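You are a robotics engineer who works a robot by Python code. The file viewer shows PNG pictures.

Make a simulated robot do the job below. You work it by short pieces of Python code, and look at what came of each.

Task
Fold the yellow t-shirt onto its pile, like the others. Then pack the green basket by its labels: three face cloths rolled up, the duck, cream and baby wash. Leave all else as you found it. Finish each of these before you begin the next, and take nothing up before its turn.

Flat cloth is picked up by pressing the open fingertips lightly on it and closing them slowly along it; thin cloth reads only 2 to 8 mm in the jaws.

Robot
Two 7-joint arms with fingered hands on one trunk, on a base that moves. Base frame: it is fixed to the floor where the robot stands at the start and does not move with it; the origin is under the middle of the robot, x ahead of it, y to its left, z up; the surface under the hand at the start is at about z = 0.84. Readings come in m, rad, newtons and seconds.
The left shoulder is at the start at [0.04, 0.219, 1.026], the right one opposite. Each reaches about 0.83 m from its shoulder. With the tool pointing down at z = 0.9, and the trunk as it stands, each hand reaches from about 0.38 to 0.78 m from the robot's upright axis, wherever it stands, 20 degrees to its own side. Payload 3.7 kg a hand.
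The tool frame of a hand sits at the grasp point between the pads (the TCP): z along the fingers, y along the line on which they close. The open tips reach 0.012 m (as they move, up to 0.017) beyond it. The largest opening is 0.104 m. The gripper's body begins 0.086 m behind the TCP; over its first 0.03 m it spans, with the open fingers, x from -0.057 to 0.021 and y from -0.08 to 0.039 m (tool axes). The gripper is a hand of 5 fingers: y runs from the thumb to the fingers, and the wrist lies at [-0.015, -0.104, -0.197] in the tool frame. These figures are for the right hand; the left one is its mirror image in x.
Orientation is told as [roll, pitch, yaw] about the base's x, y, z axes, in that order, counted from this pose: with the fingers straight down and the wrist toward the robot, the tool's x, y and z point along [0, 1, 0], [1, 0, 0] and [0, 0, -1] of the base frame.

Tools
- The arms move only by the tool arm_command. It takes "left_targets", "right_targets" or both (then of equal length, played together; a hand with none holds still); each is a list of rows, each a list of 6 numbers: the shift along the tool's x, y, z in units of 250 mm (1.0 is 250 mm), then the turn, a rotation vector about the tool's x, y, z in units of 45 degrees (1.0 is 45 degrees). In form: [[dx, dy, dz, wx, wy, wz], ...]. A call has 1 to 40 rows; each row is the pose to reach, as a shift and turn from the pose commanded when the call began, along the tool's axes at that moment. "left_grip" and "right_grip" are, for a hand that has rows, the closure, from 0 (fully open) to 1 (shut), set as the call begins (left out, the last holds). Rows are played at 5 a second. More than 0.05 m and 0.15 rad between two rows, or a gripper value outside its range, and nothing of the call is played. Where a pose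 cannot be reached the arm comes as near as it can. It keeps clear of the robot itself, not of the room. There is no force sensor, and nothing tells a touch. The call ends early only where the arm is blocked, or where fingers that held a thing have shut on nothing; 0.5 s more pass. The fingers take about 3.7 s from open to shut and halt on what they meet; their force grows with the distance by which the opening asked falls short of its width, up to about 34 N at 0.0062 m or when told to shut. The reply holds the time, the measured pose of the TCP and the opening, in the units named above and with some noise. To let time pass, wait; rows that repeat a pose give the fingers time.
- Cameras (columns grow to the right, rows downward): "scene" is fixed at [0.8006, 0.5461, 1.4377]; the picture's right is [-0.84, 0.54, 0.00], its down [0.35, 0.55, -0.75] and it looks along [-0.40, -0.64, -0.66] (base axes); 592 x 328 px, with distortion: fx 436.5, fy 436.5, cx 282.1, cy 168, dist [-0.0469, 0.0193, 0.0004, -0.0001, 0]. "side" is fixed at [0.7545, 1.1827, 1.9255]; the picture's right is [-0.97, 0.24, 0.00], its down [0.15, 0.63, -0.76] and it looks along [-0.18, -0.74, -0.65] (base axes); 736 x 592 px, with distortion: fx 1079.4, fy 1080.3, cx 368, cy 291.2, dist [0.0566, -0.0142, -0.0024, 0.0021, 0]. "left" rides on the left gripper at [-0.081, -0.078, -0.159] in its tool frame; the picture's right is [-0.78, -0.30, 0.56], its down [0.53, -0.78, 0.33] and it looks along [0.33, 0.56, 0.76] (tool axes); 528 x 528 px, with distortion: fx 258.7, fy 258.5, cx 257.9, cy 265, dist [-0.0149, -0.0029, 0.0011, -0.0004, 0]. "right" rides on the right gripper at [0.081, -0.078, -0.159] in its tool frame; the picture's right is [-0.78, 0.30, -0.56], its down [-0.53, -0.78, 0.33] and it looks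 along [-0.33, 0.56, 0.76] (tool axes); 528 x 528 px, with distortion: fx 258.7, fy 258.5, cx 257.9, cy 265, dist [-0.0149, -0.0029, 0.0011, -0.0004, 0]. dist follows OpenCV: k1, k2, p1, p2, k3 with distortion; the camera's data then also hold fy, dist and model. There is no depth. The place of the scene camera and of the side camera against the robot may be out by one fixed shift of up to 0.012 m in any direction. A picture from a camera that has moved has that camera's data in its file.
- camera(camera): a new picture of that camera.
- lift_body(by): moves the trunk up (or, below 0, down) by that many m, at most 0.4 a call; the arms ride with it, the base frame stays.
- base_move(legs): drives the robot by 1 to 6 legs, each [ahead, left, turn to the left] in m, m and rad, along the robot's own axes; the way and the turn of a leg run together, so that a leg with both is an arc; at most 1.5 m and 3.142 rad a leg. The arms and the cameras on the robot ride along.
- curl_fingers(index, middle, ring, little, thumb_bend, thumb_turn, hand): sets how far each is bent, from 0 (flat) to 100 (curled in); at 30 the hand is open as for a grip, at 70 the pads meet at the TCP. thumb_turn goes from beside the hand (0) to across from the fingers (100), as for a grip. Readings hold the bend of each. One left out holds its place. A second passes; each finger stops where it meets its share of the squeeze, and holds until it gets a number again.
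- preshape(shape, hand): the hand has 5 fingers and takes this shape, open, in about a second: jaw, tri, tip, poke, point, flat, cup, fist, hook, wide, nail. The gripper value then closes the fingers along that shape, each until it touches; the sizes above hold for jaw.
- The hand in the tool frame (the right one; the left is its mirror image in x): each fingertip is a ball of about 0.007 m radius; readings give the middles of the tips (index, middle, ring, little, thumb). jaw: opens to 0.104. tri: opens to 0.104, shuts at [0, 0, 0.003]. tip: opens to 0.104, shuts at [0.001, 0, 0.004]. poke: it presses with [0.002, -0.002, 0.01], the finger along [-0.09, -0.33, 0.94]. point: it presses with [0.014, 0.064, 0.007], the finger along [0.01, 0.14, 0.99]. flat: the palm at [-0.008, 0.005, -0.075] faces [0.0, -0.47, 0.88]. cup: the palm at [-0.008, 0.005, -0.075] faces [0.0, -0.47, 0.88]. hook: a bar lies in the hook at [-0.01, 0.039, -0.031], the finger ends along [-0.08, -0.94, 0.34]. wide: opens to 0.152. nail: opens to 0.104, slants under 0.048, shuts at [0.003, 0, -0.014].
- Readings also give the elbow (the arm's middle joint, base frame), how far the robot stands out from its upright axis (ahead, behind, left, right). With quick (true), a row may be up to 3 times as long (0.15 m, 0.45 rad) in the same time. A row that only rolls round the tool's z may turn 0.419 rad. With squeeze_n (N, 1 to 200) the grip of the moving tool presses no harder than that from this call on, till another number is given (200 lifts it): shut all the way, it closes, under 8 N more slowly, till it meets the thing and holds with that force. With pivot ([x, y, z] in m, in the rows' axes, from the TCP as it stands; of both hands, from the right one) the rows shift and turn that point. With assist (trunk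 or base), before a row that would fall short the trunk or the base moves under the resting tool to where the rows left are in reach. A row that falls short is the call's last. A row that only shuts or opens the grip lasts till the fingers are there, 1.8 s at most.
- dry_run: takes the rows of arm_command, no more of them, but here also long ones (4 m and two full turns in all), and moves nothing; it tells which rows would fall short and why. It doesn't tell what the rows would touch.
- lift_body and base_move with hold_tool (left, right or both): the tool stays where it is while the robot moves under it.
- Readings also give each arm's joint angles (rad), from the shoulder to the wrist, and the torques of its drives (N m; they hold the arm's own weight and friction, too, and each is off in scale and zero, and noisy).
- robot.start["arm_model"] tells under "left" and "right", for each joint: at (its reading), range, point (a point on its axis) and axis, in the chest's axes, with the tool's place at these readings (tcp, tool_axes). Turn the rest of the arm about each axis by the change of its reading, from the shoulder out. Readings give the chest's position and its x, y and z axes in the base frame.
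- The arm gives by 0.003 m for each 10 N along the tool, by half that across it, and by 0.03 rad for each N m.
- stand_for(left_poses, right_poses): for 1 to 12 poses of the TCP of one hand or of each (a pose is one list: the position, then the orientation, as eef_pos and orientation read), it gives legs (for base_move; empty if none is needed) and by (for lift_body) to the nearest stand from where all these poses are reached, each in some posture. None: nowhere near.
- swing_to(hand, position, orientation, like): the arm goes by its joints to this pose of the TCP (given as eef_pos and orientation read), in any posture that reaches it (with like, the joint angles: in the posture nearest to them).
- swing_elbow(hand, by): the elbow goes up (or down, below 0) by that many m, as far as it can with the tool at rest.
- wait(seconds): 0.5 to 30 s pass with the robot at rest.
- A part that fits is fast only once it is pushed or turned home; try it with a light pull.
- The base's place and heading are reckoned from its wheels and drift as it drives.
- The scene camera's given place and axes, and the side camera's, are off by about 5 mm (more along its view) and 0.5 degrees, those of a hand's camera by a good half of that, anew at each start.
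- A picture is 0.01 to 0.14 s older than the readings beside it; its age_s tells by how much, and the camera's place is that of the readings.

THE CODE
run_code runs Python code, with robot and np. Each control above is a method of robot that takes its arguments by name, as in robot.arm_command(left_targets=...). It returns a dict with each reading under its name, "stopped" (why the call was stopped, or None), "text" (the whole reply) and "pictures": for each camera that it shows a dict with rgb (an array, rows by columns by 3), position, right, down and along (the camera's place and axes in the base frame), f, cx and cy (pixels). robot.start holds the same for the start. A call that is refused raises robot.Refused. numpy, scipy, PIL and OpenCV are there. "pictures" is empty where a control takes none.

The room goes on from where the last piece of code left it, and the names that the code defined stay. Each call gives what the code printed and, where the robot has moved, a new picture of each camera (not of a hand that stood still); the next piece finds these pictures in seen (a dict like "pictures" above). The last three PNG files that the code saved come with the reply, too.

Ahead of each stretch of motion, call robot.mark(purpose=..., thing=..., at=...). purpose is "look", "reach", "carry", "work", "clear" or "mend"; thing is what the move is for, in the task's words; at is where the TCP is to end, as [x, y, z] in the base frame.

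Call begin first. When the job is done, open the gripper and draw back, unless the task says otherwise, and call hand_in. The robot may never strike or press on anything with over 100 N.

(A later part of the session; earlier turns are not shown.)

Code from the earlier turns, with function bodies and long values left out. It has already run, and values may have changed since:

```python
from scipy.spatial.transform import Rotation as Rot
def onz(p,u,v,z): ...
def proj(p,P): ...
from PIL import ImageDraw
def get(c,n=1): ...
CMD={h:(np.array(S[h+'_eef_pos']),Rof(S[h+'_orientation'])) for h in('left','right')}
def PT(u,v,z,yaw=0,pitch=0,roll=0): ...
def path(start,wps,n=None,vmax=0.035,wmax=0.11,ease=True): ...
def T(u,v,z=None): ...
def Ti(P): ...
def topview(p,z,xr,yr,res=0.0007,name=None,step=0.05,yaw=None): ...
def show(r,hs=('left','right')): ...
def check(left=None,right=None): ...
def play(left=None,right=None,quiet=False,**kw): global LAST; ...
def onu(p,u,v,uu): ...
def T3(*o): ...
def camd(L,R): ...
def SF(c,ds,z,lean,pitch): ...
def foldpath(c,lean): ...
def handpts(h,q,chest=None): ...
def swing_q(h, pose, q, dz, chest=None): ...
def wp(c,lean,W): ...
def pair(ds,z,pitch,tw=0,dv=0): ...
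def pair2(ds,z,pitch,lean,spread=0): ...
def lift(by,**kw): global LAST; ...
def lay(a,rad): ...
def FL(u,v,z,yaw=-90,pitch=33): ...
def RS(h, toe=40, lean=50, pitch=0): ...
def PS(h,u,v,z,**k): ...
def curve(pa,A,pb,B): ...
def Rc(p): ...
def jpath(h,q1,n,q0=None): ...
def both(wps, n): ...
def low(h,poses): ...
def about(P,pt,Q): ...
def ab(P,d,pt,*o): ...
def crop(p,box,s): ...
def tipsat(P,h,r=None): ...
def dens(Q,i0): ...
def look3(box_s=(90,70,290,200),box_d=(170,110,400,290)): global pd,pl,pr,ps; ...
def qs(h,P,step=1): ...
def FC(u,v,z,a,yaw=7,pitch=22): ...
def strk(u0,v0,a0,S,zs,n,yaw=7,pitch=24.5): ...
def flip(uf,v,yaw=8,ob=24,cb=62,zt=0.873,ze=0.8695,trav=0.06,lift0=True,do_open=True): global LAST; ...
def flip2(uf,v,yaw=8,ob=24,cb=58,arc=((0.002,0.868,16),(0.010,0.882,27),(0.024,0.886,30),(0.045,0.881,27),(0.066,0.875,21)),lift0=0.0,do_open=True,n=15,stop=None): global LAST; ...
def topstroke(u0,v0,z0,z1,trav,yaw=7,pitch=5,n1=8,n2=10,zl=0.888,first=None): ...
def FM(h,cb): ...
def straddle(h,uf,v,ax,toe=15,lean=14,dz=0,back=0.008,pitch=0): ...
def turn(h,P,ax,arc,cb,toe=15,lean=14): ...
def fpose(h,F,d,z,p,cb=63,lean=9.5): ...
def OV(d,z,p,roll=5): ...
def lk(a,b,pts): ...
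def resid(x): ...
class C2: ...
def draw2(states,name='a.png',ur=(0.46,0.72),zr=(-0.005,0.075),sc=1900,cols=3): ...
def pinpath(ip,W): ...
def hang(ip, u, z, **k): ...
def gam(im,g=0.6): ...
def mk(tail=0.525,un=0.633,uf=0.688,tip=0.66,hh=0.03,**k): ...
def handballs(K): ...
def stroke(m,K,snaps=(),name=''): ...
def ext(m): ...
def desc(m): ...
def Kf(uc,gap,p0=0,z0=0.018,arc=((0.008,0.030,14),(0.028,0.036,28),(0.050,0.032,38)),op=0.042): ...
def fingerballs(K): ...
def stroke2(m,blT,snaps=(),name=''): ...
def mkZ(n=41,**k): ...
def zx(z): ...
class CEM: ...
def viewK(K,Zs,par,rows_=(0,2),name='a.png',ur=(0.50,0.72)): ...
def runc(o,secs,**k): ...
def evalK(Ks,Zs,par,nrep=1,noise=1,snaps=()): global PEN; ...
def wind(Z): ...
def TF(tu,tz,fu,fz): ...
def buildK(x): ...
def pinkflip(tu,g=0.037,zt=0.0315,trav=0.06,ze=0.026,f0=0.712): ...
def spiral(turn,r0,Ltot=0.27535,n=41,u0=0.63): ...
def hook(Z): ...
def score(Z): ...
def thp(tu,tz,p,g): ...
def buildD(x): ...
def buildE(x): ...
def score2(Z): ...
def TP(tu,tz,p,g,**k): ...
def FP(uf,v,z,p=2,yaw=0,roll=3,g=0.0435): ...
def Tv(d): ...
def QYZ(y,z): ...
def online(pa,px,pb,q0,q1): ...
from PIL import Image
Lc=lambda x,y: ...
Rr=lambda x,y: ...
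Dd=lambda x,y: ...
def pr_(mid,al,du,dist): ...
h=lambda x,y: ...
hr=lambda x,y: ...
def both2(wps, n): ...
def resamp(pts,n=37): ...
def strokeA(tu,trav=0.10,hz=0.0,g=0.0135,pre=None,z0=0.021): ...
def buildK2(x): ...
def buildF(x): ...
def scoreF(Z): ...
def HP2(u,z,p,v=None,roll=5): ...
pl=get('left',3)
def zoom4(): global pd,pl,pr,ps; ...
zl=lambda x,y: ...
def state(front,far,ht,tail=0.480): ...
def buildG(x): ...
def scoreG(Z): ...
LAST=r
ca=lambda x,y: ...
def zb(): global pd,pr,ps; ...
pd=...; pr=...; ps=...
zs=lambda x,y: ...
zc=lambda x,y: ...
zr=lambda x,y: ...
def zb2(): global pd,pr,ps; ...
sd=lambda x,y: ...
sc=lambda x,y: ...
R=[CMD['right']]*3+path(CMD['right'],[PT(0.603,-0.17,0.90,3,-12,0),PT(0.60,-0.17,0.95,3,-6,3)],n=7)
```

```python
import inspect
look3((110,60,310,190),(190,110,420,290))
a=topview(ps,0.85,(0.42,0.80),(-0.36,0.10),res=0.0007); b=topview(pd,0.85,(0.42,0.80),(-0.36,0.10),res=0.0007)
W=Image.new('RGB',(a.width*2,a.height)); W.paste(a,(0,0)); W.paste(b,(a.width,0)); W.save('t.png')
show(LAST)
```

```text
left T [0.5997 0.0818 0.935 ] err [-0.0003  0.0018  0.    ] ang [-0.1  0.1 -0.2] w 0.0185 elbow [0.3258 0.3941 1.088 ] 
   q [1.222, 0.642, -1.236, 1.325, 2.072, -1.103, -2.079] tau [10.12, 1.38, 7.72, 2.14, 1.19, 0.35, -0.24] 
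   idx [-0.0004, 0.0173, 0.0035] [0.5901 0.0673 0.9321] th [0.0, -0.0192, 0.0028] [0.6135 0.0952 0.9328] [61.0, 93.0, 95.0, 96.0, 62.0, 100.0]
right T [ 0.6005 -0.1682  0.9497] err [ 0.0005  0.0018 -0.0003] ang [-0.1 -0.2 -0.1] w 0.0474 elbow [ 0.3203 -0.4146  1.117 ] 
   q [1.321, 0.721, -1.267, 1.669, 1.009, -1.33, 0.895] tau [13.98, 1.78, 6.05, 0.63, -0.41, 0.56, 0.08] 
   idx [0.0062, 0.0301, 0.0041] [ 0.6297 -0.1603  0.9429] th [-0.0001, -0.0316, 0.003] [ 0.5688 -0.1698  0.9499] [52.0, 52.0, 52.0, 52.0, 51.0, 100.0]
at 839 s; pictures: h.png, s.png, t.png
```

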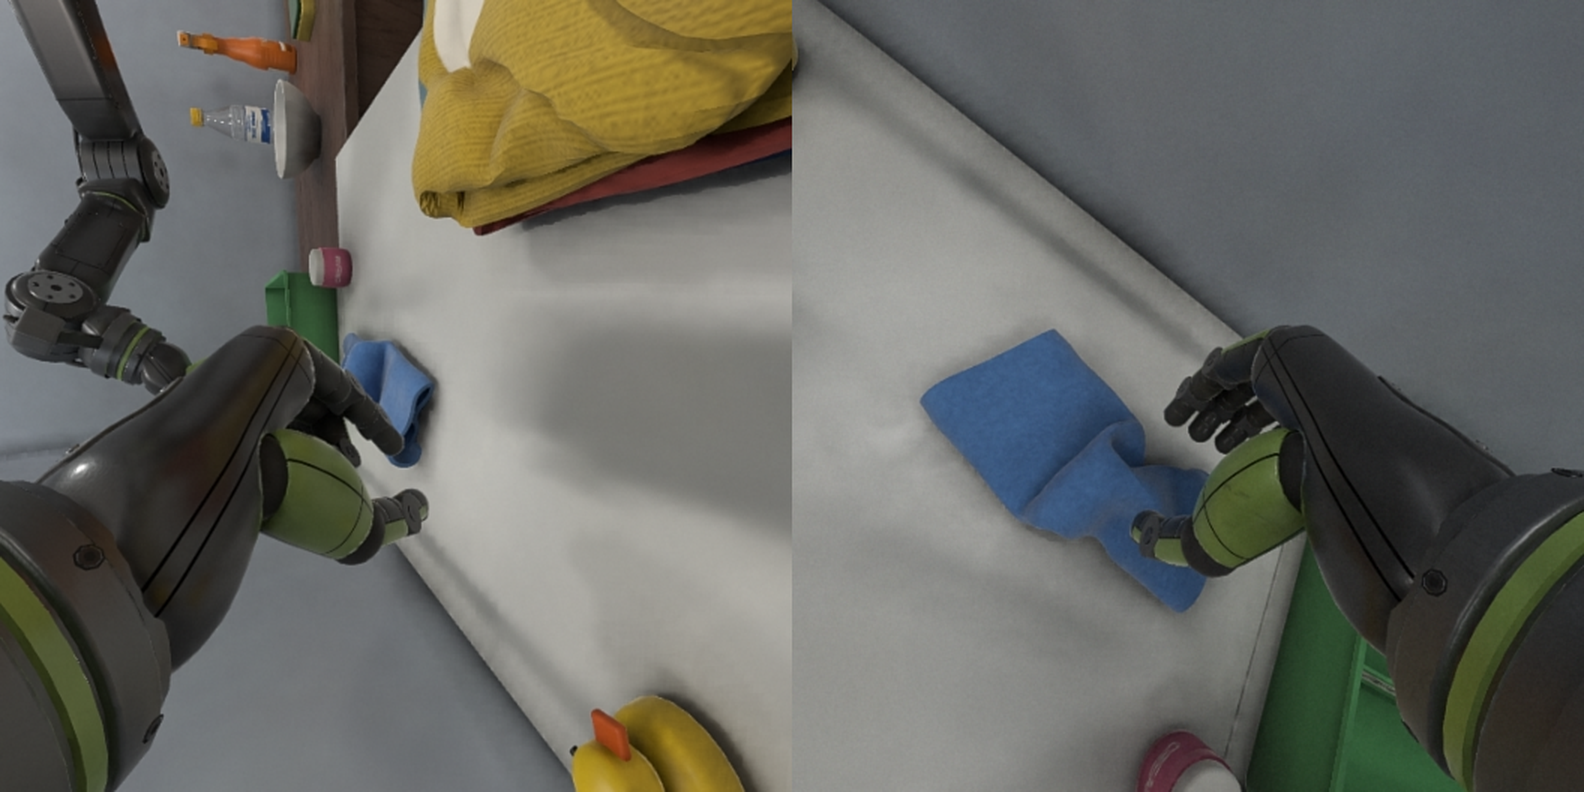

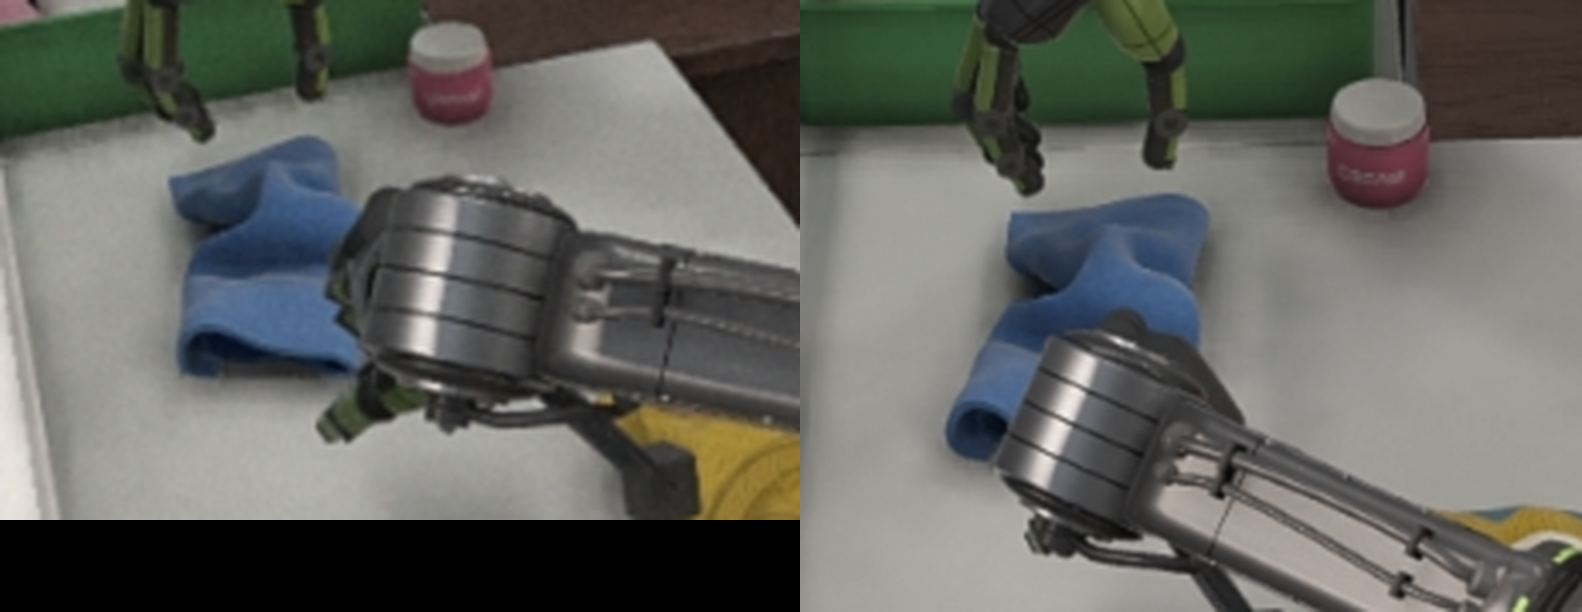

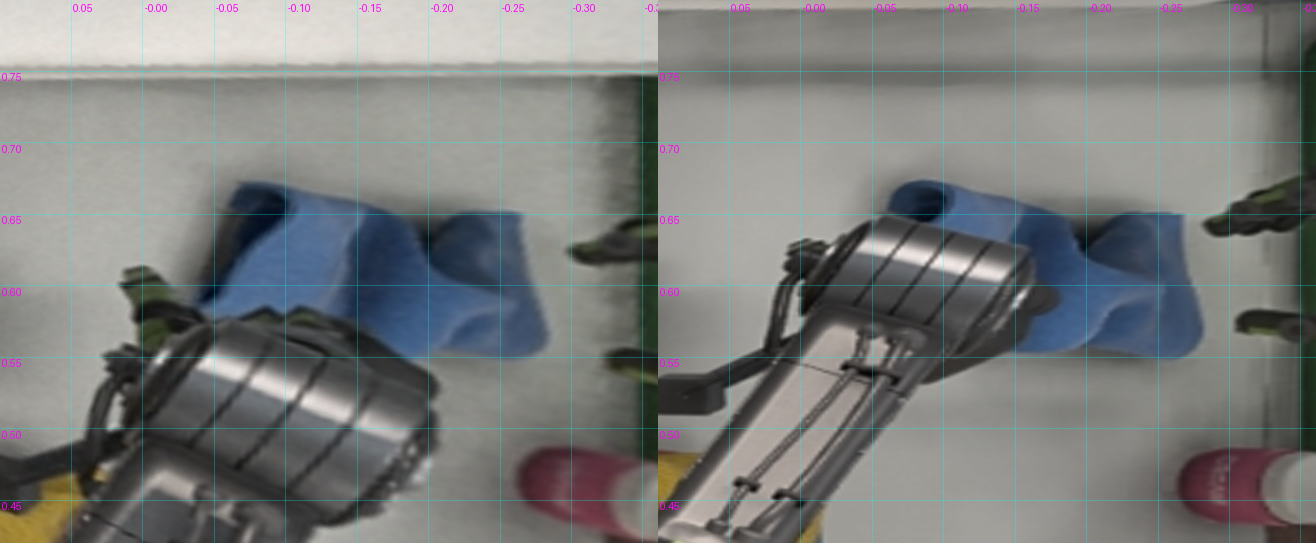

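```python
ps=get('scene',4); pd=get('side',3); pl=get('left',3); pr=get('right',3)
def gam(im,g=0.7):
    a=np.array(im).astype(float); return Image.fromarray((255*(a/255)**g).astype(np.uint8))
W=Image.new('RGB',(1600,1300))
W.paste(crop(pl,(215,205,305,325),7).rotate(-90,expand=True),(0,0))
W.paste(crop(pr,(70,205,295,420),3.2),(860,0))
W.paste(crop(ps,(140,85,220,165),7.5),(0,690))
W.paste(crop(pd,(220,155,330,255),6),(640,700))
gam(W).save('a.png')
```

```text
at 839 s; pictures: a.png
```

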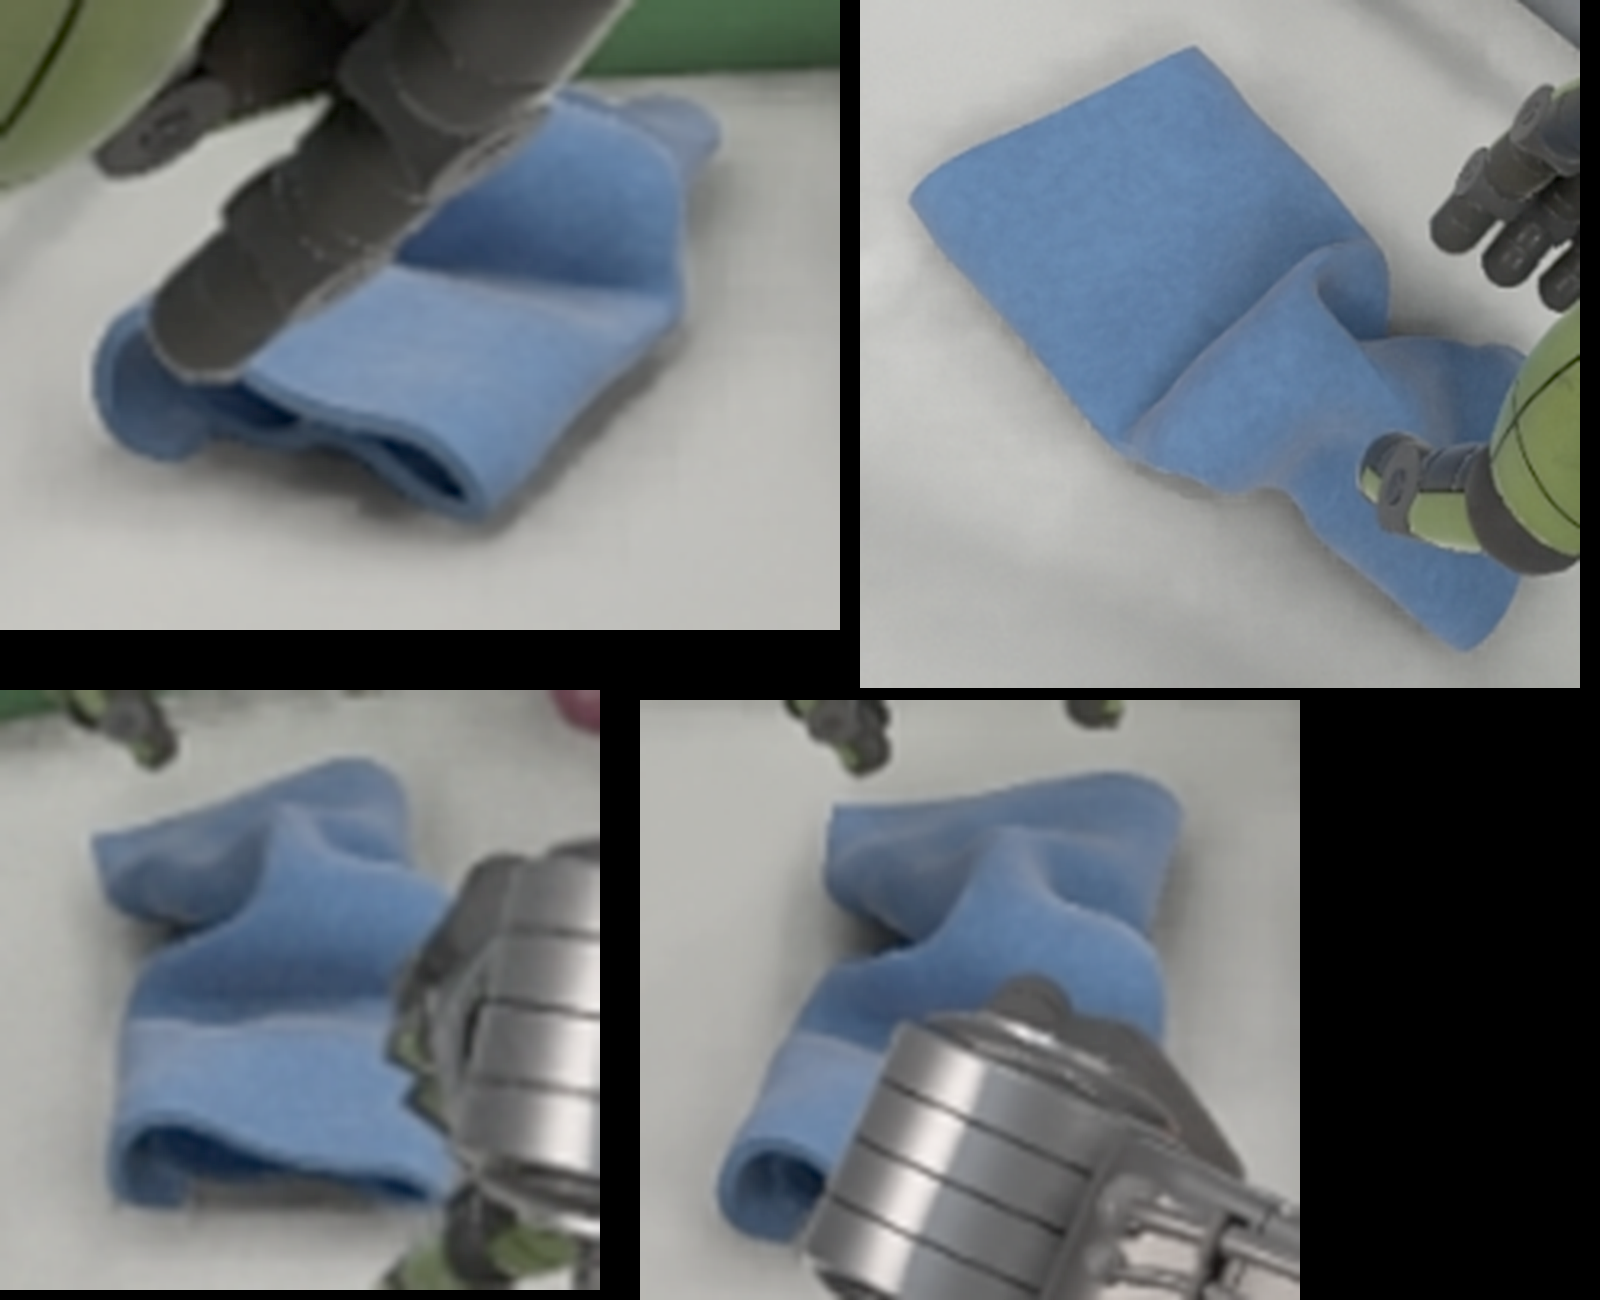

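```python
print(robot.start['arm_model']['left']['range'], robot.start['arm_model']['right']['range'])
for k,p in dict(ps=ps,pd=pd,pl=pl,pr=pr).items(): print(k,Ti(p['position']))
```

```text
[[-1.15192, 2.96706], [-0.40143, 2.56563], [-2.56563, 2.56563], [0.03491, 2.51327], [-2.86234, 2.86234], [-2.00713, 2.00713], [-3.00197, 3.00197]] [[-1.15192, 2.96706], [-0.40143, 2.56563], [-2.56563, 2.56563], [0.03491, 2.51327], [-2.86234, 2.86234], [-2.00713, 2.00713], [-3.00197, 3.00197]]
ps [0.6823 0.6972 1.4398]
pd [0.5095 1.3118 1.9221]
pl [0.5239 0.247  1.0019]
pr [ 0.5333 -0.0999  1.1222]
at 839 s; pictures: none, as the robot has not moved
```

```python
def gridc(p,box,s,step=5,g=0.6):
    im=gam(crop(p,box,s),g); d=ImageDraw.Draw(im,'RGBA')
    for x in range((box[0]//step+1)*step,box[2],step):
        X=(x+0.5-box[0])*s; d.line([(X,0),(X,10)],fill=(255,0,0,255)); d.text((X+2,10),str(x),fill=(255,0,0,255))
        for y in range((box[1]//step+1)*step,box[3],step):
            Y=(y+0.5-box[1])*s; d.point([(X,Y),(X+1,Y),(X,Y+1),(X+1,Y+1)],fill=(255,0,0,255))
    for y in range((box[1]//step+1)*step,box[3],step):
        Y=(y+0.5-box[1])*s; d.line([(0,Y),(10,Y)],fill=(255,0,0,255)); d.text((12,Y-5),str(y),fill=(255,0,0,255))
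    return im
ps=get('scene',8); pd=get('side',6); pl=get('left',6); pr=get('right',4)
W=Image.new('RGB',(1600,1300))
W.paste(gridc(pl,(250,250,300,320),14),(0,0))
W.paste(gridc(ps,(148,132,205,160),15),(720,0))
W.paste(gridc(pd,(228,218,263,253),14),(720,430))
W.paste(gridc(pr,(150,210,210,250),9),(720,930))
W.save('a.png')
```

```text
at 839 s; pictures: a.png
```

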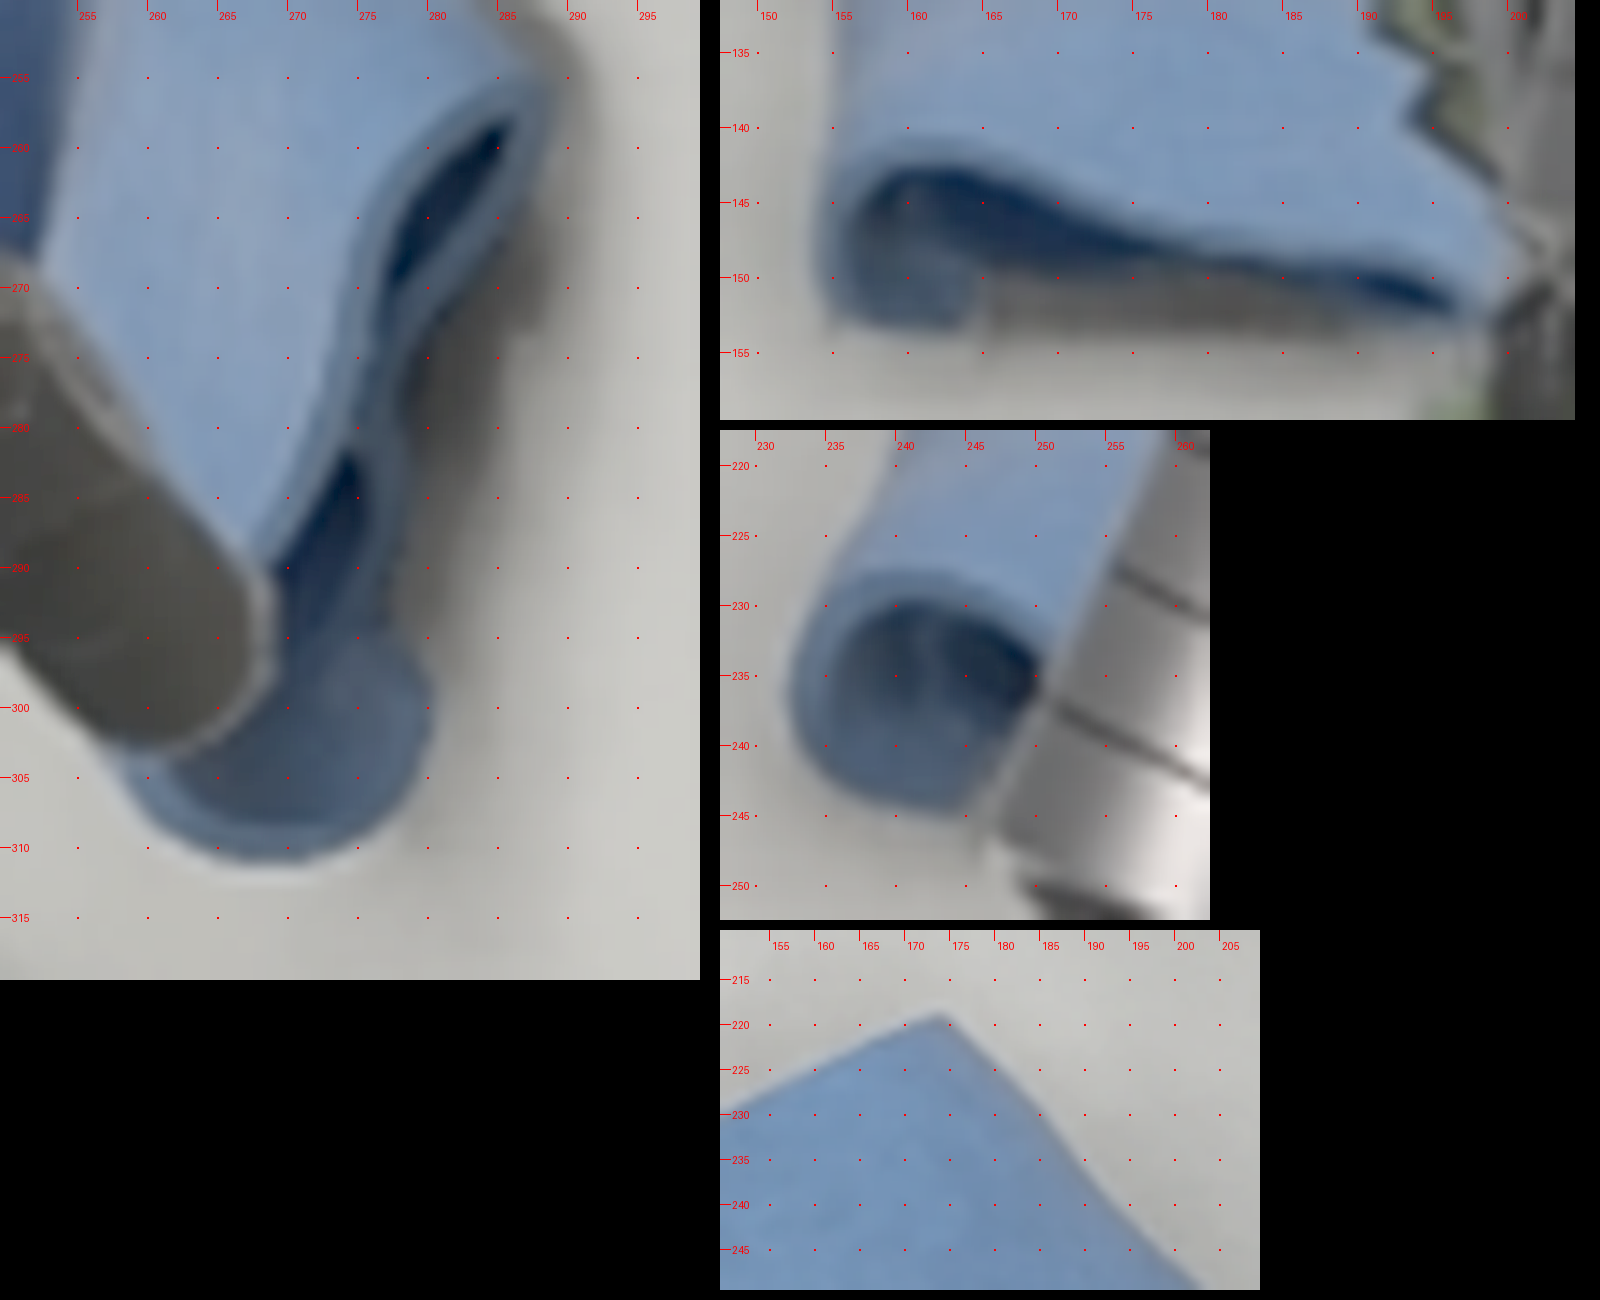

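```python
print('corner',T3((ps,164,153.2),(pd,245.3,244.2),(pl,279.5,298)), Ti(onz(pl,279.5,298,0.841)),Ti(onz(ps,164,153.2,0.841)),Ti(onz(pd,245.3,244.2,0.841)))
print('far',T3((ps,154.6,148),(pd,233.5,236.5),(pl,268,309.8)),T3((pl,268,309.8),(pr,173.5,220.5)))
print('top',T3((ps,160.5,141.5),(pd,241.5,228.5)),online(ps,(160.5,141.5),pr,(150,229.5),(170,220.5)),online(pd,(241.5,228.5),pr,(150,229.5),(170,220.5)))
for px in [(279.5,298),(278.5,305),(274,309),(268,309.8),(262,307.5),(259,303.5),(268,289),(273,277),(275,266),(280,258),(287,256)]:
    print(px,online(pl,px,pr,(100,255),(172,220)))
print('inner edge',T3((ps,160,145.5),(pd,242.3,233)),T3((ps,161,148.5),(pd,243,237.5),(pl,272,295)))
```

```text
corner (array([ 0.6527, -0.0731,  0.8431]), [0.0022, 0.0009, 0.0031]) [ 0.6547 -0.0833  0.841 ] [ 0.654  -0.0729  0.841 ] [ 0.6531 -0.0743  0.841 ]
far (array([ 0.6696, -0.0747,  0.86  ]), [0.0016, 0.0027, 0.0042]) (array([ 0.6685, -0.0772,  0.8631]), [0.0012, 0.0012])
top (array([ 0.6562, -0.0683,  0.8772]), [0.0002, 0.0002]) [ 0.656  -0.0725  0.8738] [ 0.6567 -0.0729  0.874 ]
(279.5, 298) [ 0.6462 -0.062   0.8514]
(278.5, 305) [ 0.6584 -0.0669  0.8507]
(274, 309) [ 0.6652 -0.0714  0.8557]
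(268, 309.8) [ 0.6661 -0.0743  0.8639]
(262, 307.5) [ 0.6614 -0.0751  0.8727]
(259, 303.5) [ 0.6541 -0.0736  0.8778]
(268, 289) [ 0.6303 -0.0609  0.8691]
(273, 277) [ 0.6118 -0.052   0.8655]
(275, 266) [ 0.5957 -0.0452  0.8656]
(280, 258) [ 0.5847 -0.0393  0.8613]
(287, 256) [ 0.5823 -0.0357  0.8533]
inner edge (array([ 0.6582, -0.0929,  0.8491]), [0.0005, 0.0005]) (array([ 0.6557, -0.0913,  0.8445]), [0.0032, 0.0028, 0.0059])
at 839 s; pictures: none, as the robot has not moved
```

```python
print(LAST['left_fingertips'])
G=PT(0.671,-0.086,0.8595,-10,0,-42)
Pre=PT(0.677,-0.052,0.868,-10,0,-42)
n=24
L=path(CMD['left'],[PT(0.635,0.03,0.93,-70,0,0),PT(0.672,-0.02,0.895,-22,0,-35),Pre],n=n)
R=path(CMD['right'],[PT(0.585,-0.24,1.03,12,0,25),PS('right',0.56,-0.30,1.08,toe=30,lean=55)],n=n)
print(check(L+[G],R+[R[-1]]),camd(L,R))
qs('left',L,4)
print(tipsat(G,'left'))
for P in L[::4]+[G]: print(Ti(P[0]+P[1]@[-0.081,-0.078,-0.159]),Ti(P[0]+P[1]@[0.015,-0.104,-0.197]))
print(max(Rot.from_matrix(a[1].T@b[1]).magnitude() for a,b in zip(L,L[1:])))
```

```text
[[-0.0004, 0.0173, 0.0035], [0.0089, -0.0041, -0.0479], [0.0251, -0.0063, -0.0565], [0.0368, -0.0083, -0.0618], [0.0, -0.0192, 0.0028]]
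left elbow lowest [0.3808 0.2522 1.0908] last [0.3808 0.2522 1.0908] v range 0.2522 0.3892 wrist last [0.593  0.0731 0.9959] maxerr 0.0000 q [ 1.32  0.17 -1.75  0.91  1.82 -0.33  0.6 ]
right elbow lowest [ 0.3141 -0.4259  1.1179] last [ 0.1276 -0.5347  1.1555] v range -0.5347 -0.4259 wrist last [ 0.3844 -0.395   1.1809] maxerr 0.0000 q [ 1.03  1.46 -0.96  2.04  1.14 -0.62  1.64]
every row is in reach
True [0.38 0.39 0.39 0.4  0.41 0.41 0.42 0.42 0.41 0.4  0.39 0.38 0.39 0.39
 0.4  0.41 0.41 0.42 0.42 0.42 0.43 0.43 0.43 0.42]
[ 1.24  0.63 -1.26  1.32  2.05 -1.07 -1.98] [0.33 0.39 1.09] 0.0
[ 1.31  0.58 -1.35  1.31  1.97 -0.97 -1.53] [0.34 0.38 1.11] 0.0
[ 1.42  0.48 -1.47  1.22  1.89 -0.93 -1.01] [0.36 0.35 1.13] 0.0
[ 1.46  0.34 -1.55  1.03  1.89 -0.94 -0.55] [0.38 0.31 1.14] 0.0
[ 1.4   0.31 -1.53  0.92  1.96 -0.82 -0.22] [0.38 0.3  1.12] 0.0
[ 1.35  0.29 -1.56  0.9   1.96 -0.65  0.13] [0.38 0.29 1.1 ] 0.0
[[ 0.6876 -0.0916  0.8572]
 [ 0.6737 -0.0472  0.8891]
 [ 0.6746 -0.0293  0.8847]
 [ 0.6748 -0.0169  0.8808]
 [ 0.6518 -0.0845  0.8574]]
[0.5179 0.2371 1.0073] [0.5761 0.2294 1.0961]
[0.5033 0.192  1.0329] [0.579  0.2009 1.1072]
[0.5084 0.1287 1.0654] [0.5933 0.1634 1.1195]
[0.5417 0.0685 1.0909] [0.6184 0.1362 1.1206]
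[0.5803 0.0504 1.0876] [0.6289 0.1452 1.0871]
[0.6081 0.0332 1.0725] [0.6231 0.136  1.0494]
[ 0.6022 -0.027   1.0319] [0.5934 0.0729 0.9959]
0.12564406341257922
at 839 s; pictures: scene, side
```

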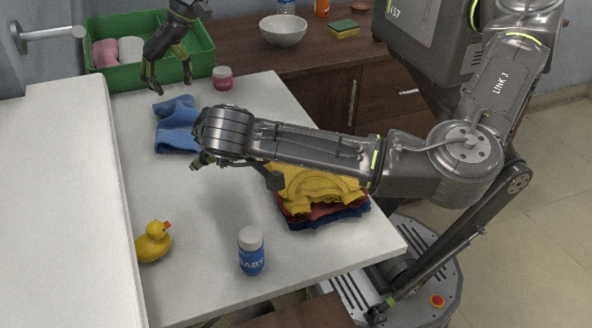

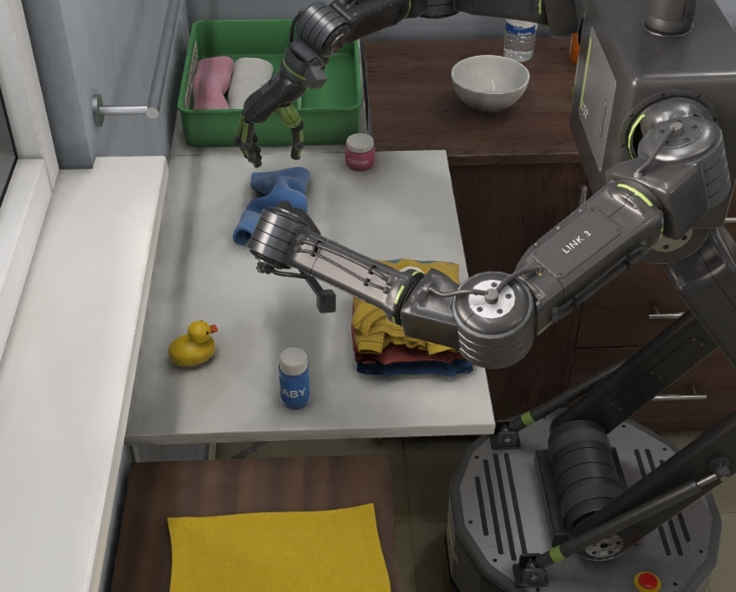

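```python
THING='blue face cloth'
robot.mark(purpose='mend',thing=THING,at=list(map(float,G[0])))
r=play(L,R,left_grip=0.80,right_grip=0.55)
ps=get('scene',2); pd=get('side',2); pl=get('left',2); pr=get('right',2)
W=Image.new('RGB',(1600,1300))
W.paste(gridc(pl,(170,220,370,400),4.4,step=10),(0,0))
W.paste(gridc(ps,(120,100,220,190),7,step=10),(890,0))
W.paste(gridc(pd,(200,200,300,290),7,step=10),(890,640))
W.paste(gam(crop(pr,(0,230,528,528),1.66)),(0,800))
W.save('a.png')
print(proj(pl,T(0.669,-0.075,0.86)),proj(pl,T(0.656,-0.072,0.876)),proj(pl,T(0.653,-0.074,0.843)))
```

```text
left T [ 0.6766 -0.0508  0.8682] err [-0.0004  0.0012  0.0002] ang [ 0.2 -0.1 -0.1] w 0.0185 elbow [0.3757 0.2813 1.0949] 
   q [1.326, 0.26, -1.712, 0.967, 1.874, -0.365, 0.515] tau [11.7, -0.04, 7.08, 0.57, 0.3, 0.7, -0.35] 
   idx [-0.0004, 0.0173, 0.0035] [ 0.6931 -0.0565  0.8659] th [0.0, -0.0192, 0.0028] [ 0.6573 -0.0493  0.8661] [61.0, 93.0, 95.0, 96.0, 62.0, 100.0]
right T [ 0.5599 -0.2982  1.0802] err [-0.0001  0.0018  0.0002] ang [ 0.1  0.  -0.1] w 0.0474 elbow [ 0.1256 -0.5333  1.1569] 
   q [1.021, 1.459, -0.949, 2.053, 1.129, -0.627, 1.651] tau [7.33, 6.47, 6.3, 0.24, -0.42, 1.01, 0.04] 
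   idx [0.0062, 0.0301, 0.0041] [ 0.5894 -0.3073  1.0829] th [-0.0001, -0.0316, 0.003] [ 0.5338 -0.2802  1.0785] [52.0, 52.0, 52.0, 52.0, 51.0, 100.0]
[[293.82738152 315.08493417]] [[304.86244896 321.73150678]] [[298.94562267 341.79023815]]
at 845 s; pictures: scene, right, left, side, a.png
```

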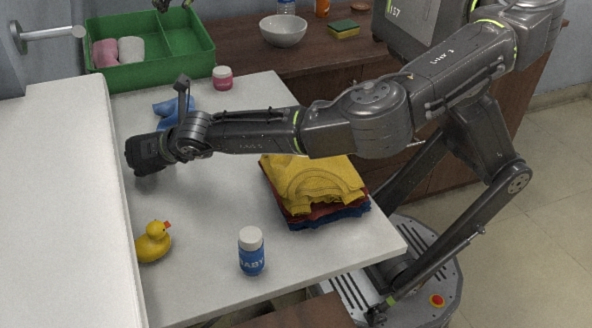

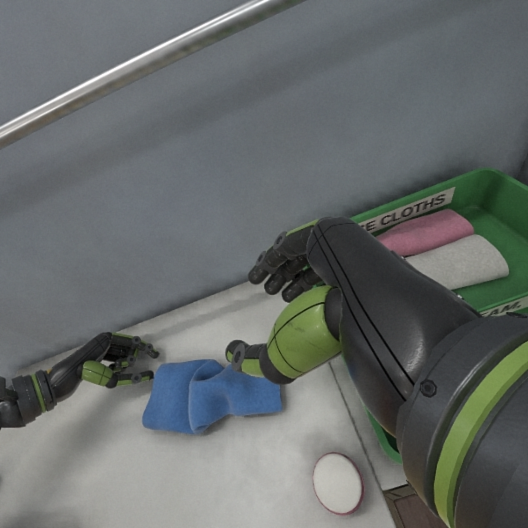

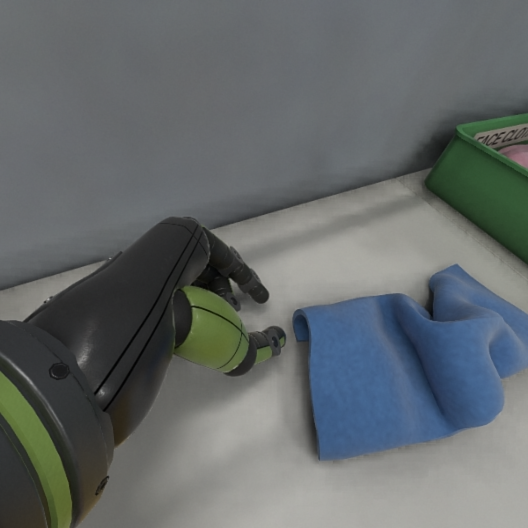

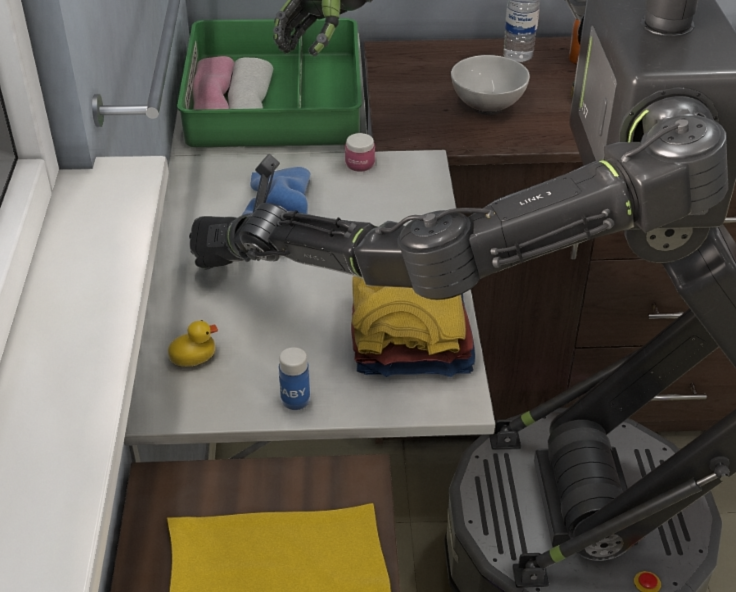

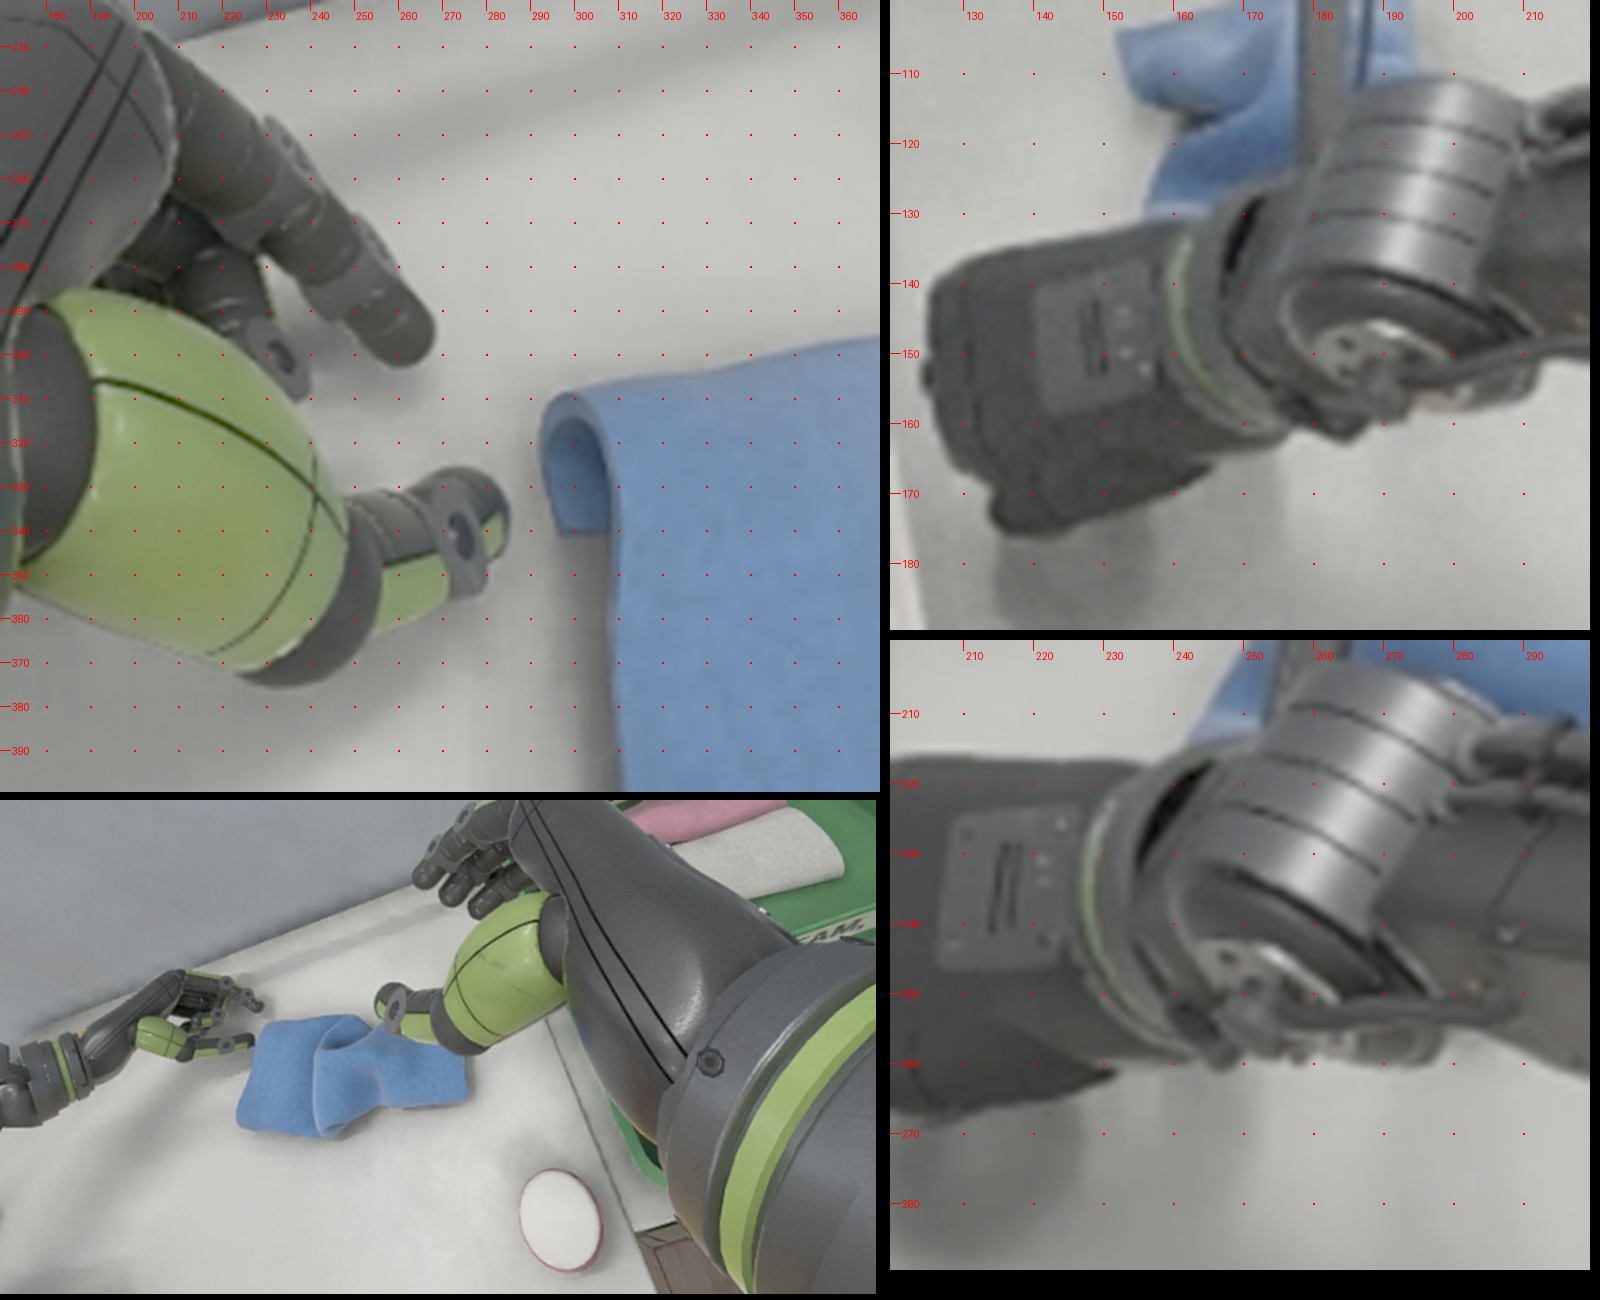

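```python
G=PT(0.672,-0.087,0.860,-10,0,-42)
L=path(CMD['left'],[PT(0.6745,-0.068,0.8615,-10,0,-42),G],n=6)
r=play(L,None,left_grip=0.80)
pl=get('left',2); pr=get('right',2)
W=Image.new('RGB',(1600,800))
W.paste(gridc(pl,(170,220,370,400),4.4,step=10),(0,0))
W.paste(gam(crop(pr,(100,310,220,440),6)),(880,0))
W.save('a.png')
```

```text
left T [ 0.6721 -0.0861  0.8591] err [ 0.0001  0.0009 -0.0009] ang [ 0.2 -0.1 -0.2] w 0.0185 elbow [0.3792 0.2536 1.092 ] 
   q [1.319, 0.171, -1.745, 0.911, 1.826, -0.333, 0.592] tau [12.16, -0.83, 6.24, 0.83, 0.11, 0.85, -0.27] 
   idx [-0.0004, 0.0173, 0.0035] [ 0.6887 -0.0917  0.8568] th [-0.0005, -0.0176, 0.0031] [ 0.6544 -0.0853  0.8571] [61.0, 93.0, 95.0, 96.0, 62.0, 100.0]
at 846 s; pictures: scene, left, side, a.png
```

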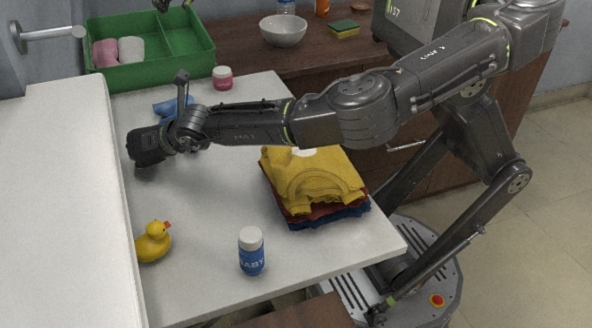

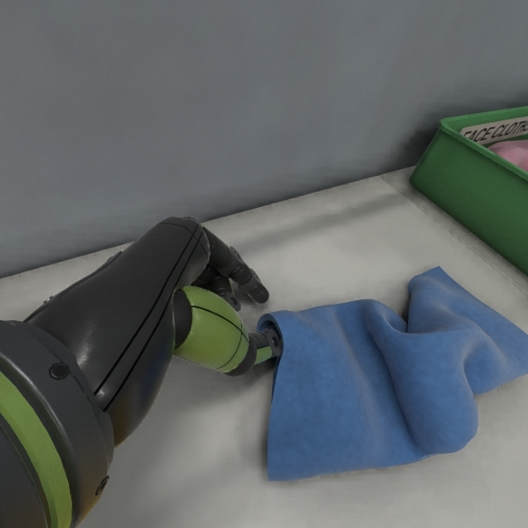

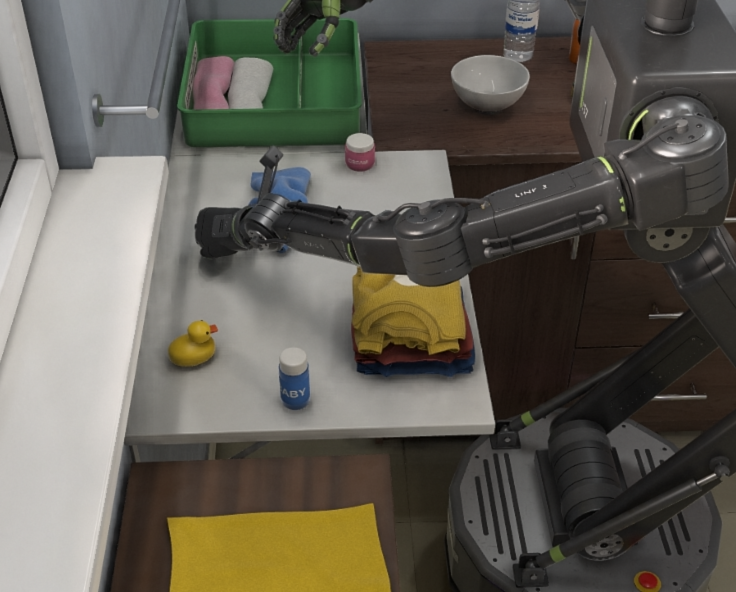

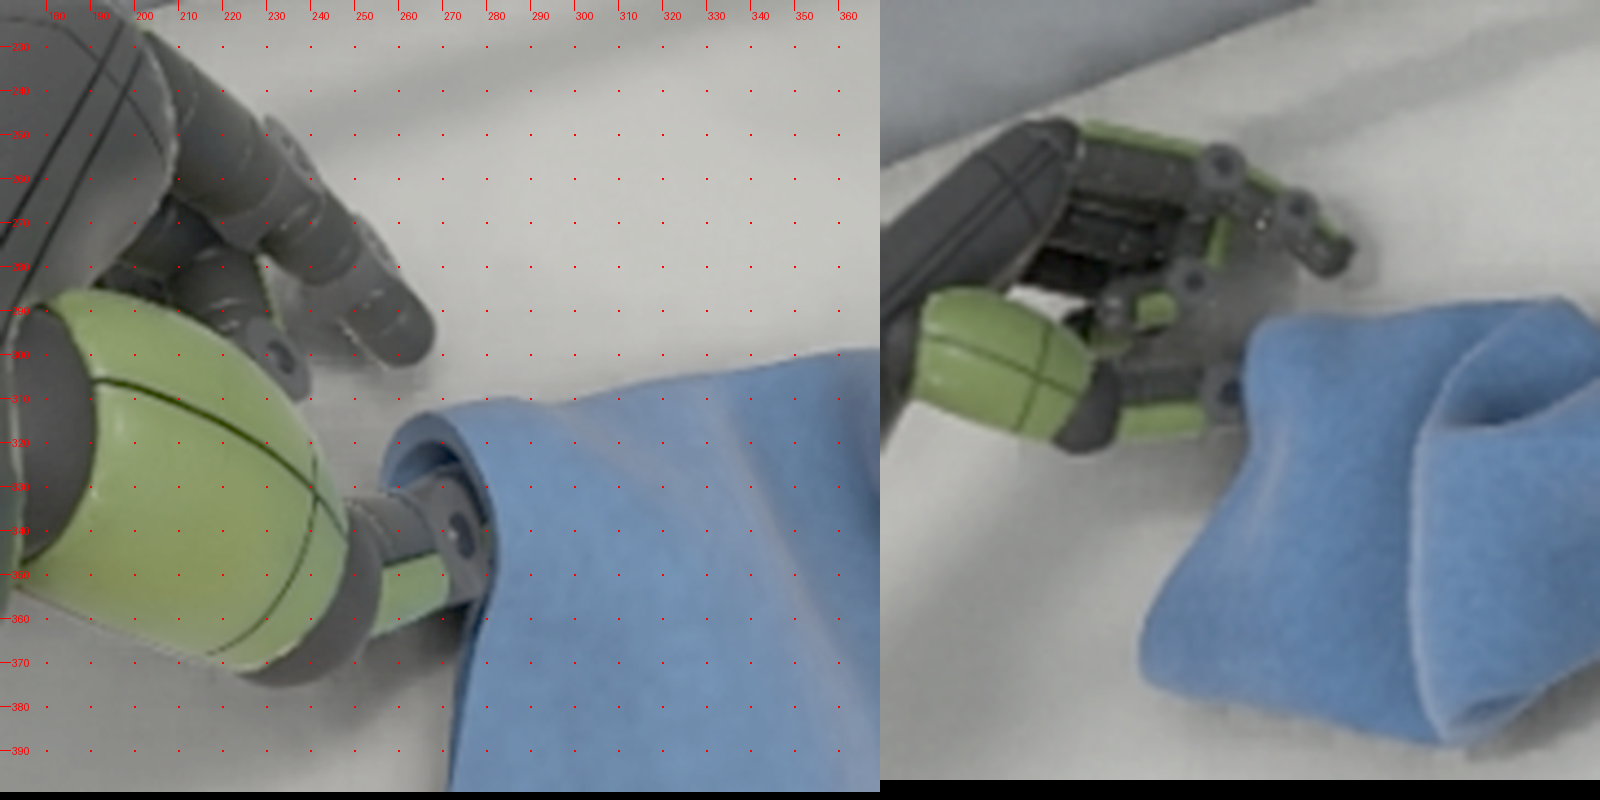

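```python
G2=PT(0.671,-0.089,0.860,-10,0,-42)
r=play([G2]*6,None,left_grip=1,squeeze_n=200)
pl=get('left',2); pr=get('right',2)
W=Image.new('RGB',(1600,800))
W.paste(gridc(pl,(170,220,370,400),4.4,step=10),(0,0))
W.paste(gam(crop(pr,(100,310,220,440),6)),(880,0))
W.save('a.png')
```

```text
left T [ 0.6713 -0.0874  0.86  ] err [0.0003 0.0016 0.    ] ang [ 0.2 -0.1 -0.2] w 0.0 elbow [0.38   0.2537 1.093 ] 
   q [1.323, 0.171, -1.752, 0.918, 1.82, -0.33, 0.607] tau [11.59, -0.42, 6.46, 0.58, 0.2, 0.8, -0.31] 
   idx [-0.0017, 0.0063, 0.005] [ 0.6766 -0.093   0.8574] th [0.0006, -0.0087, 0.003] [ 0.6624 -0.0873  0.8574] [68.0, 96.0, 98.0, 98.0, 70.0, 100.0]
at 848 s; pictures: scene, left, side, a.png
```

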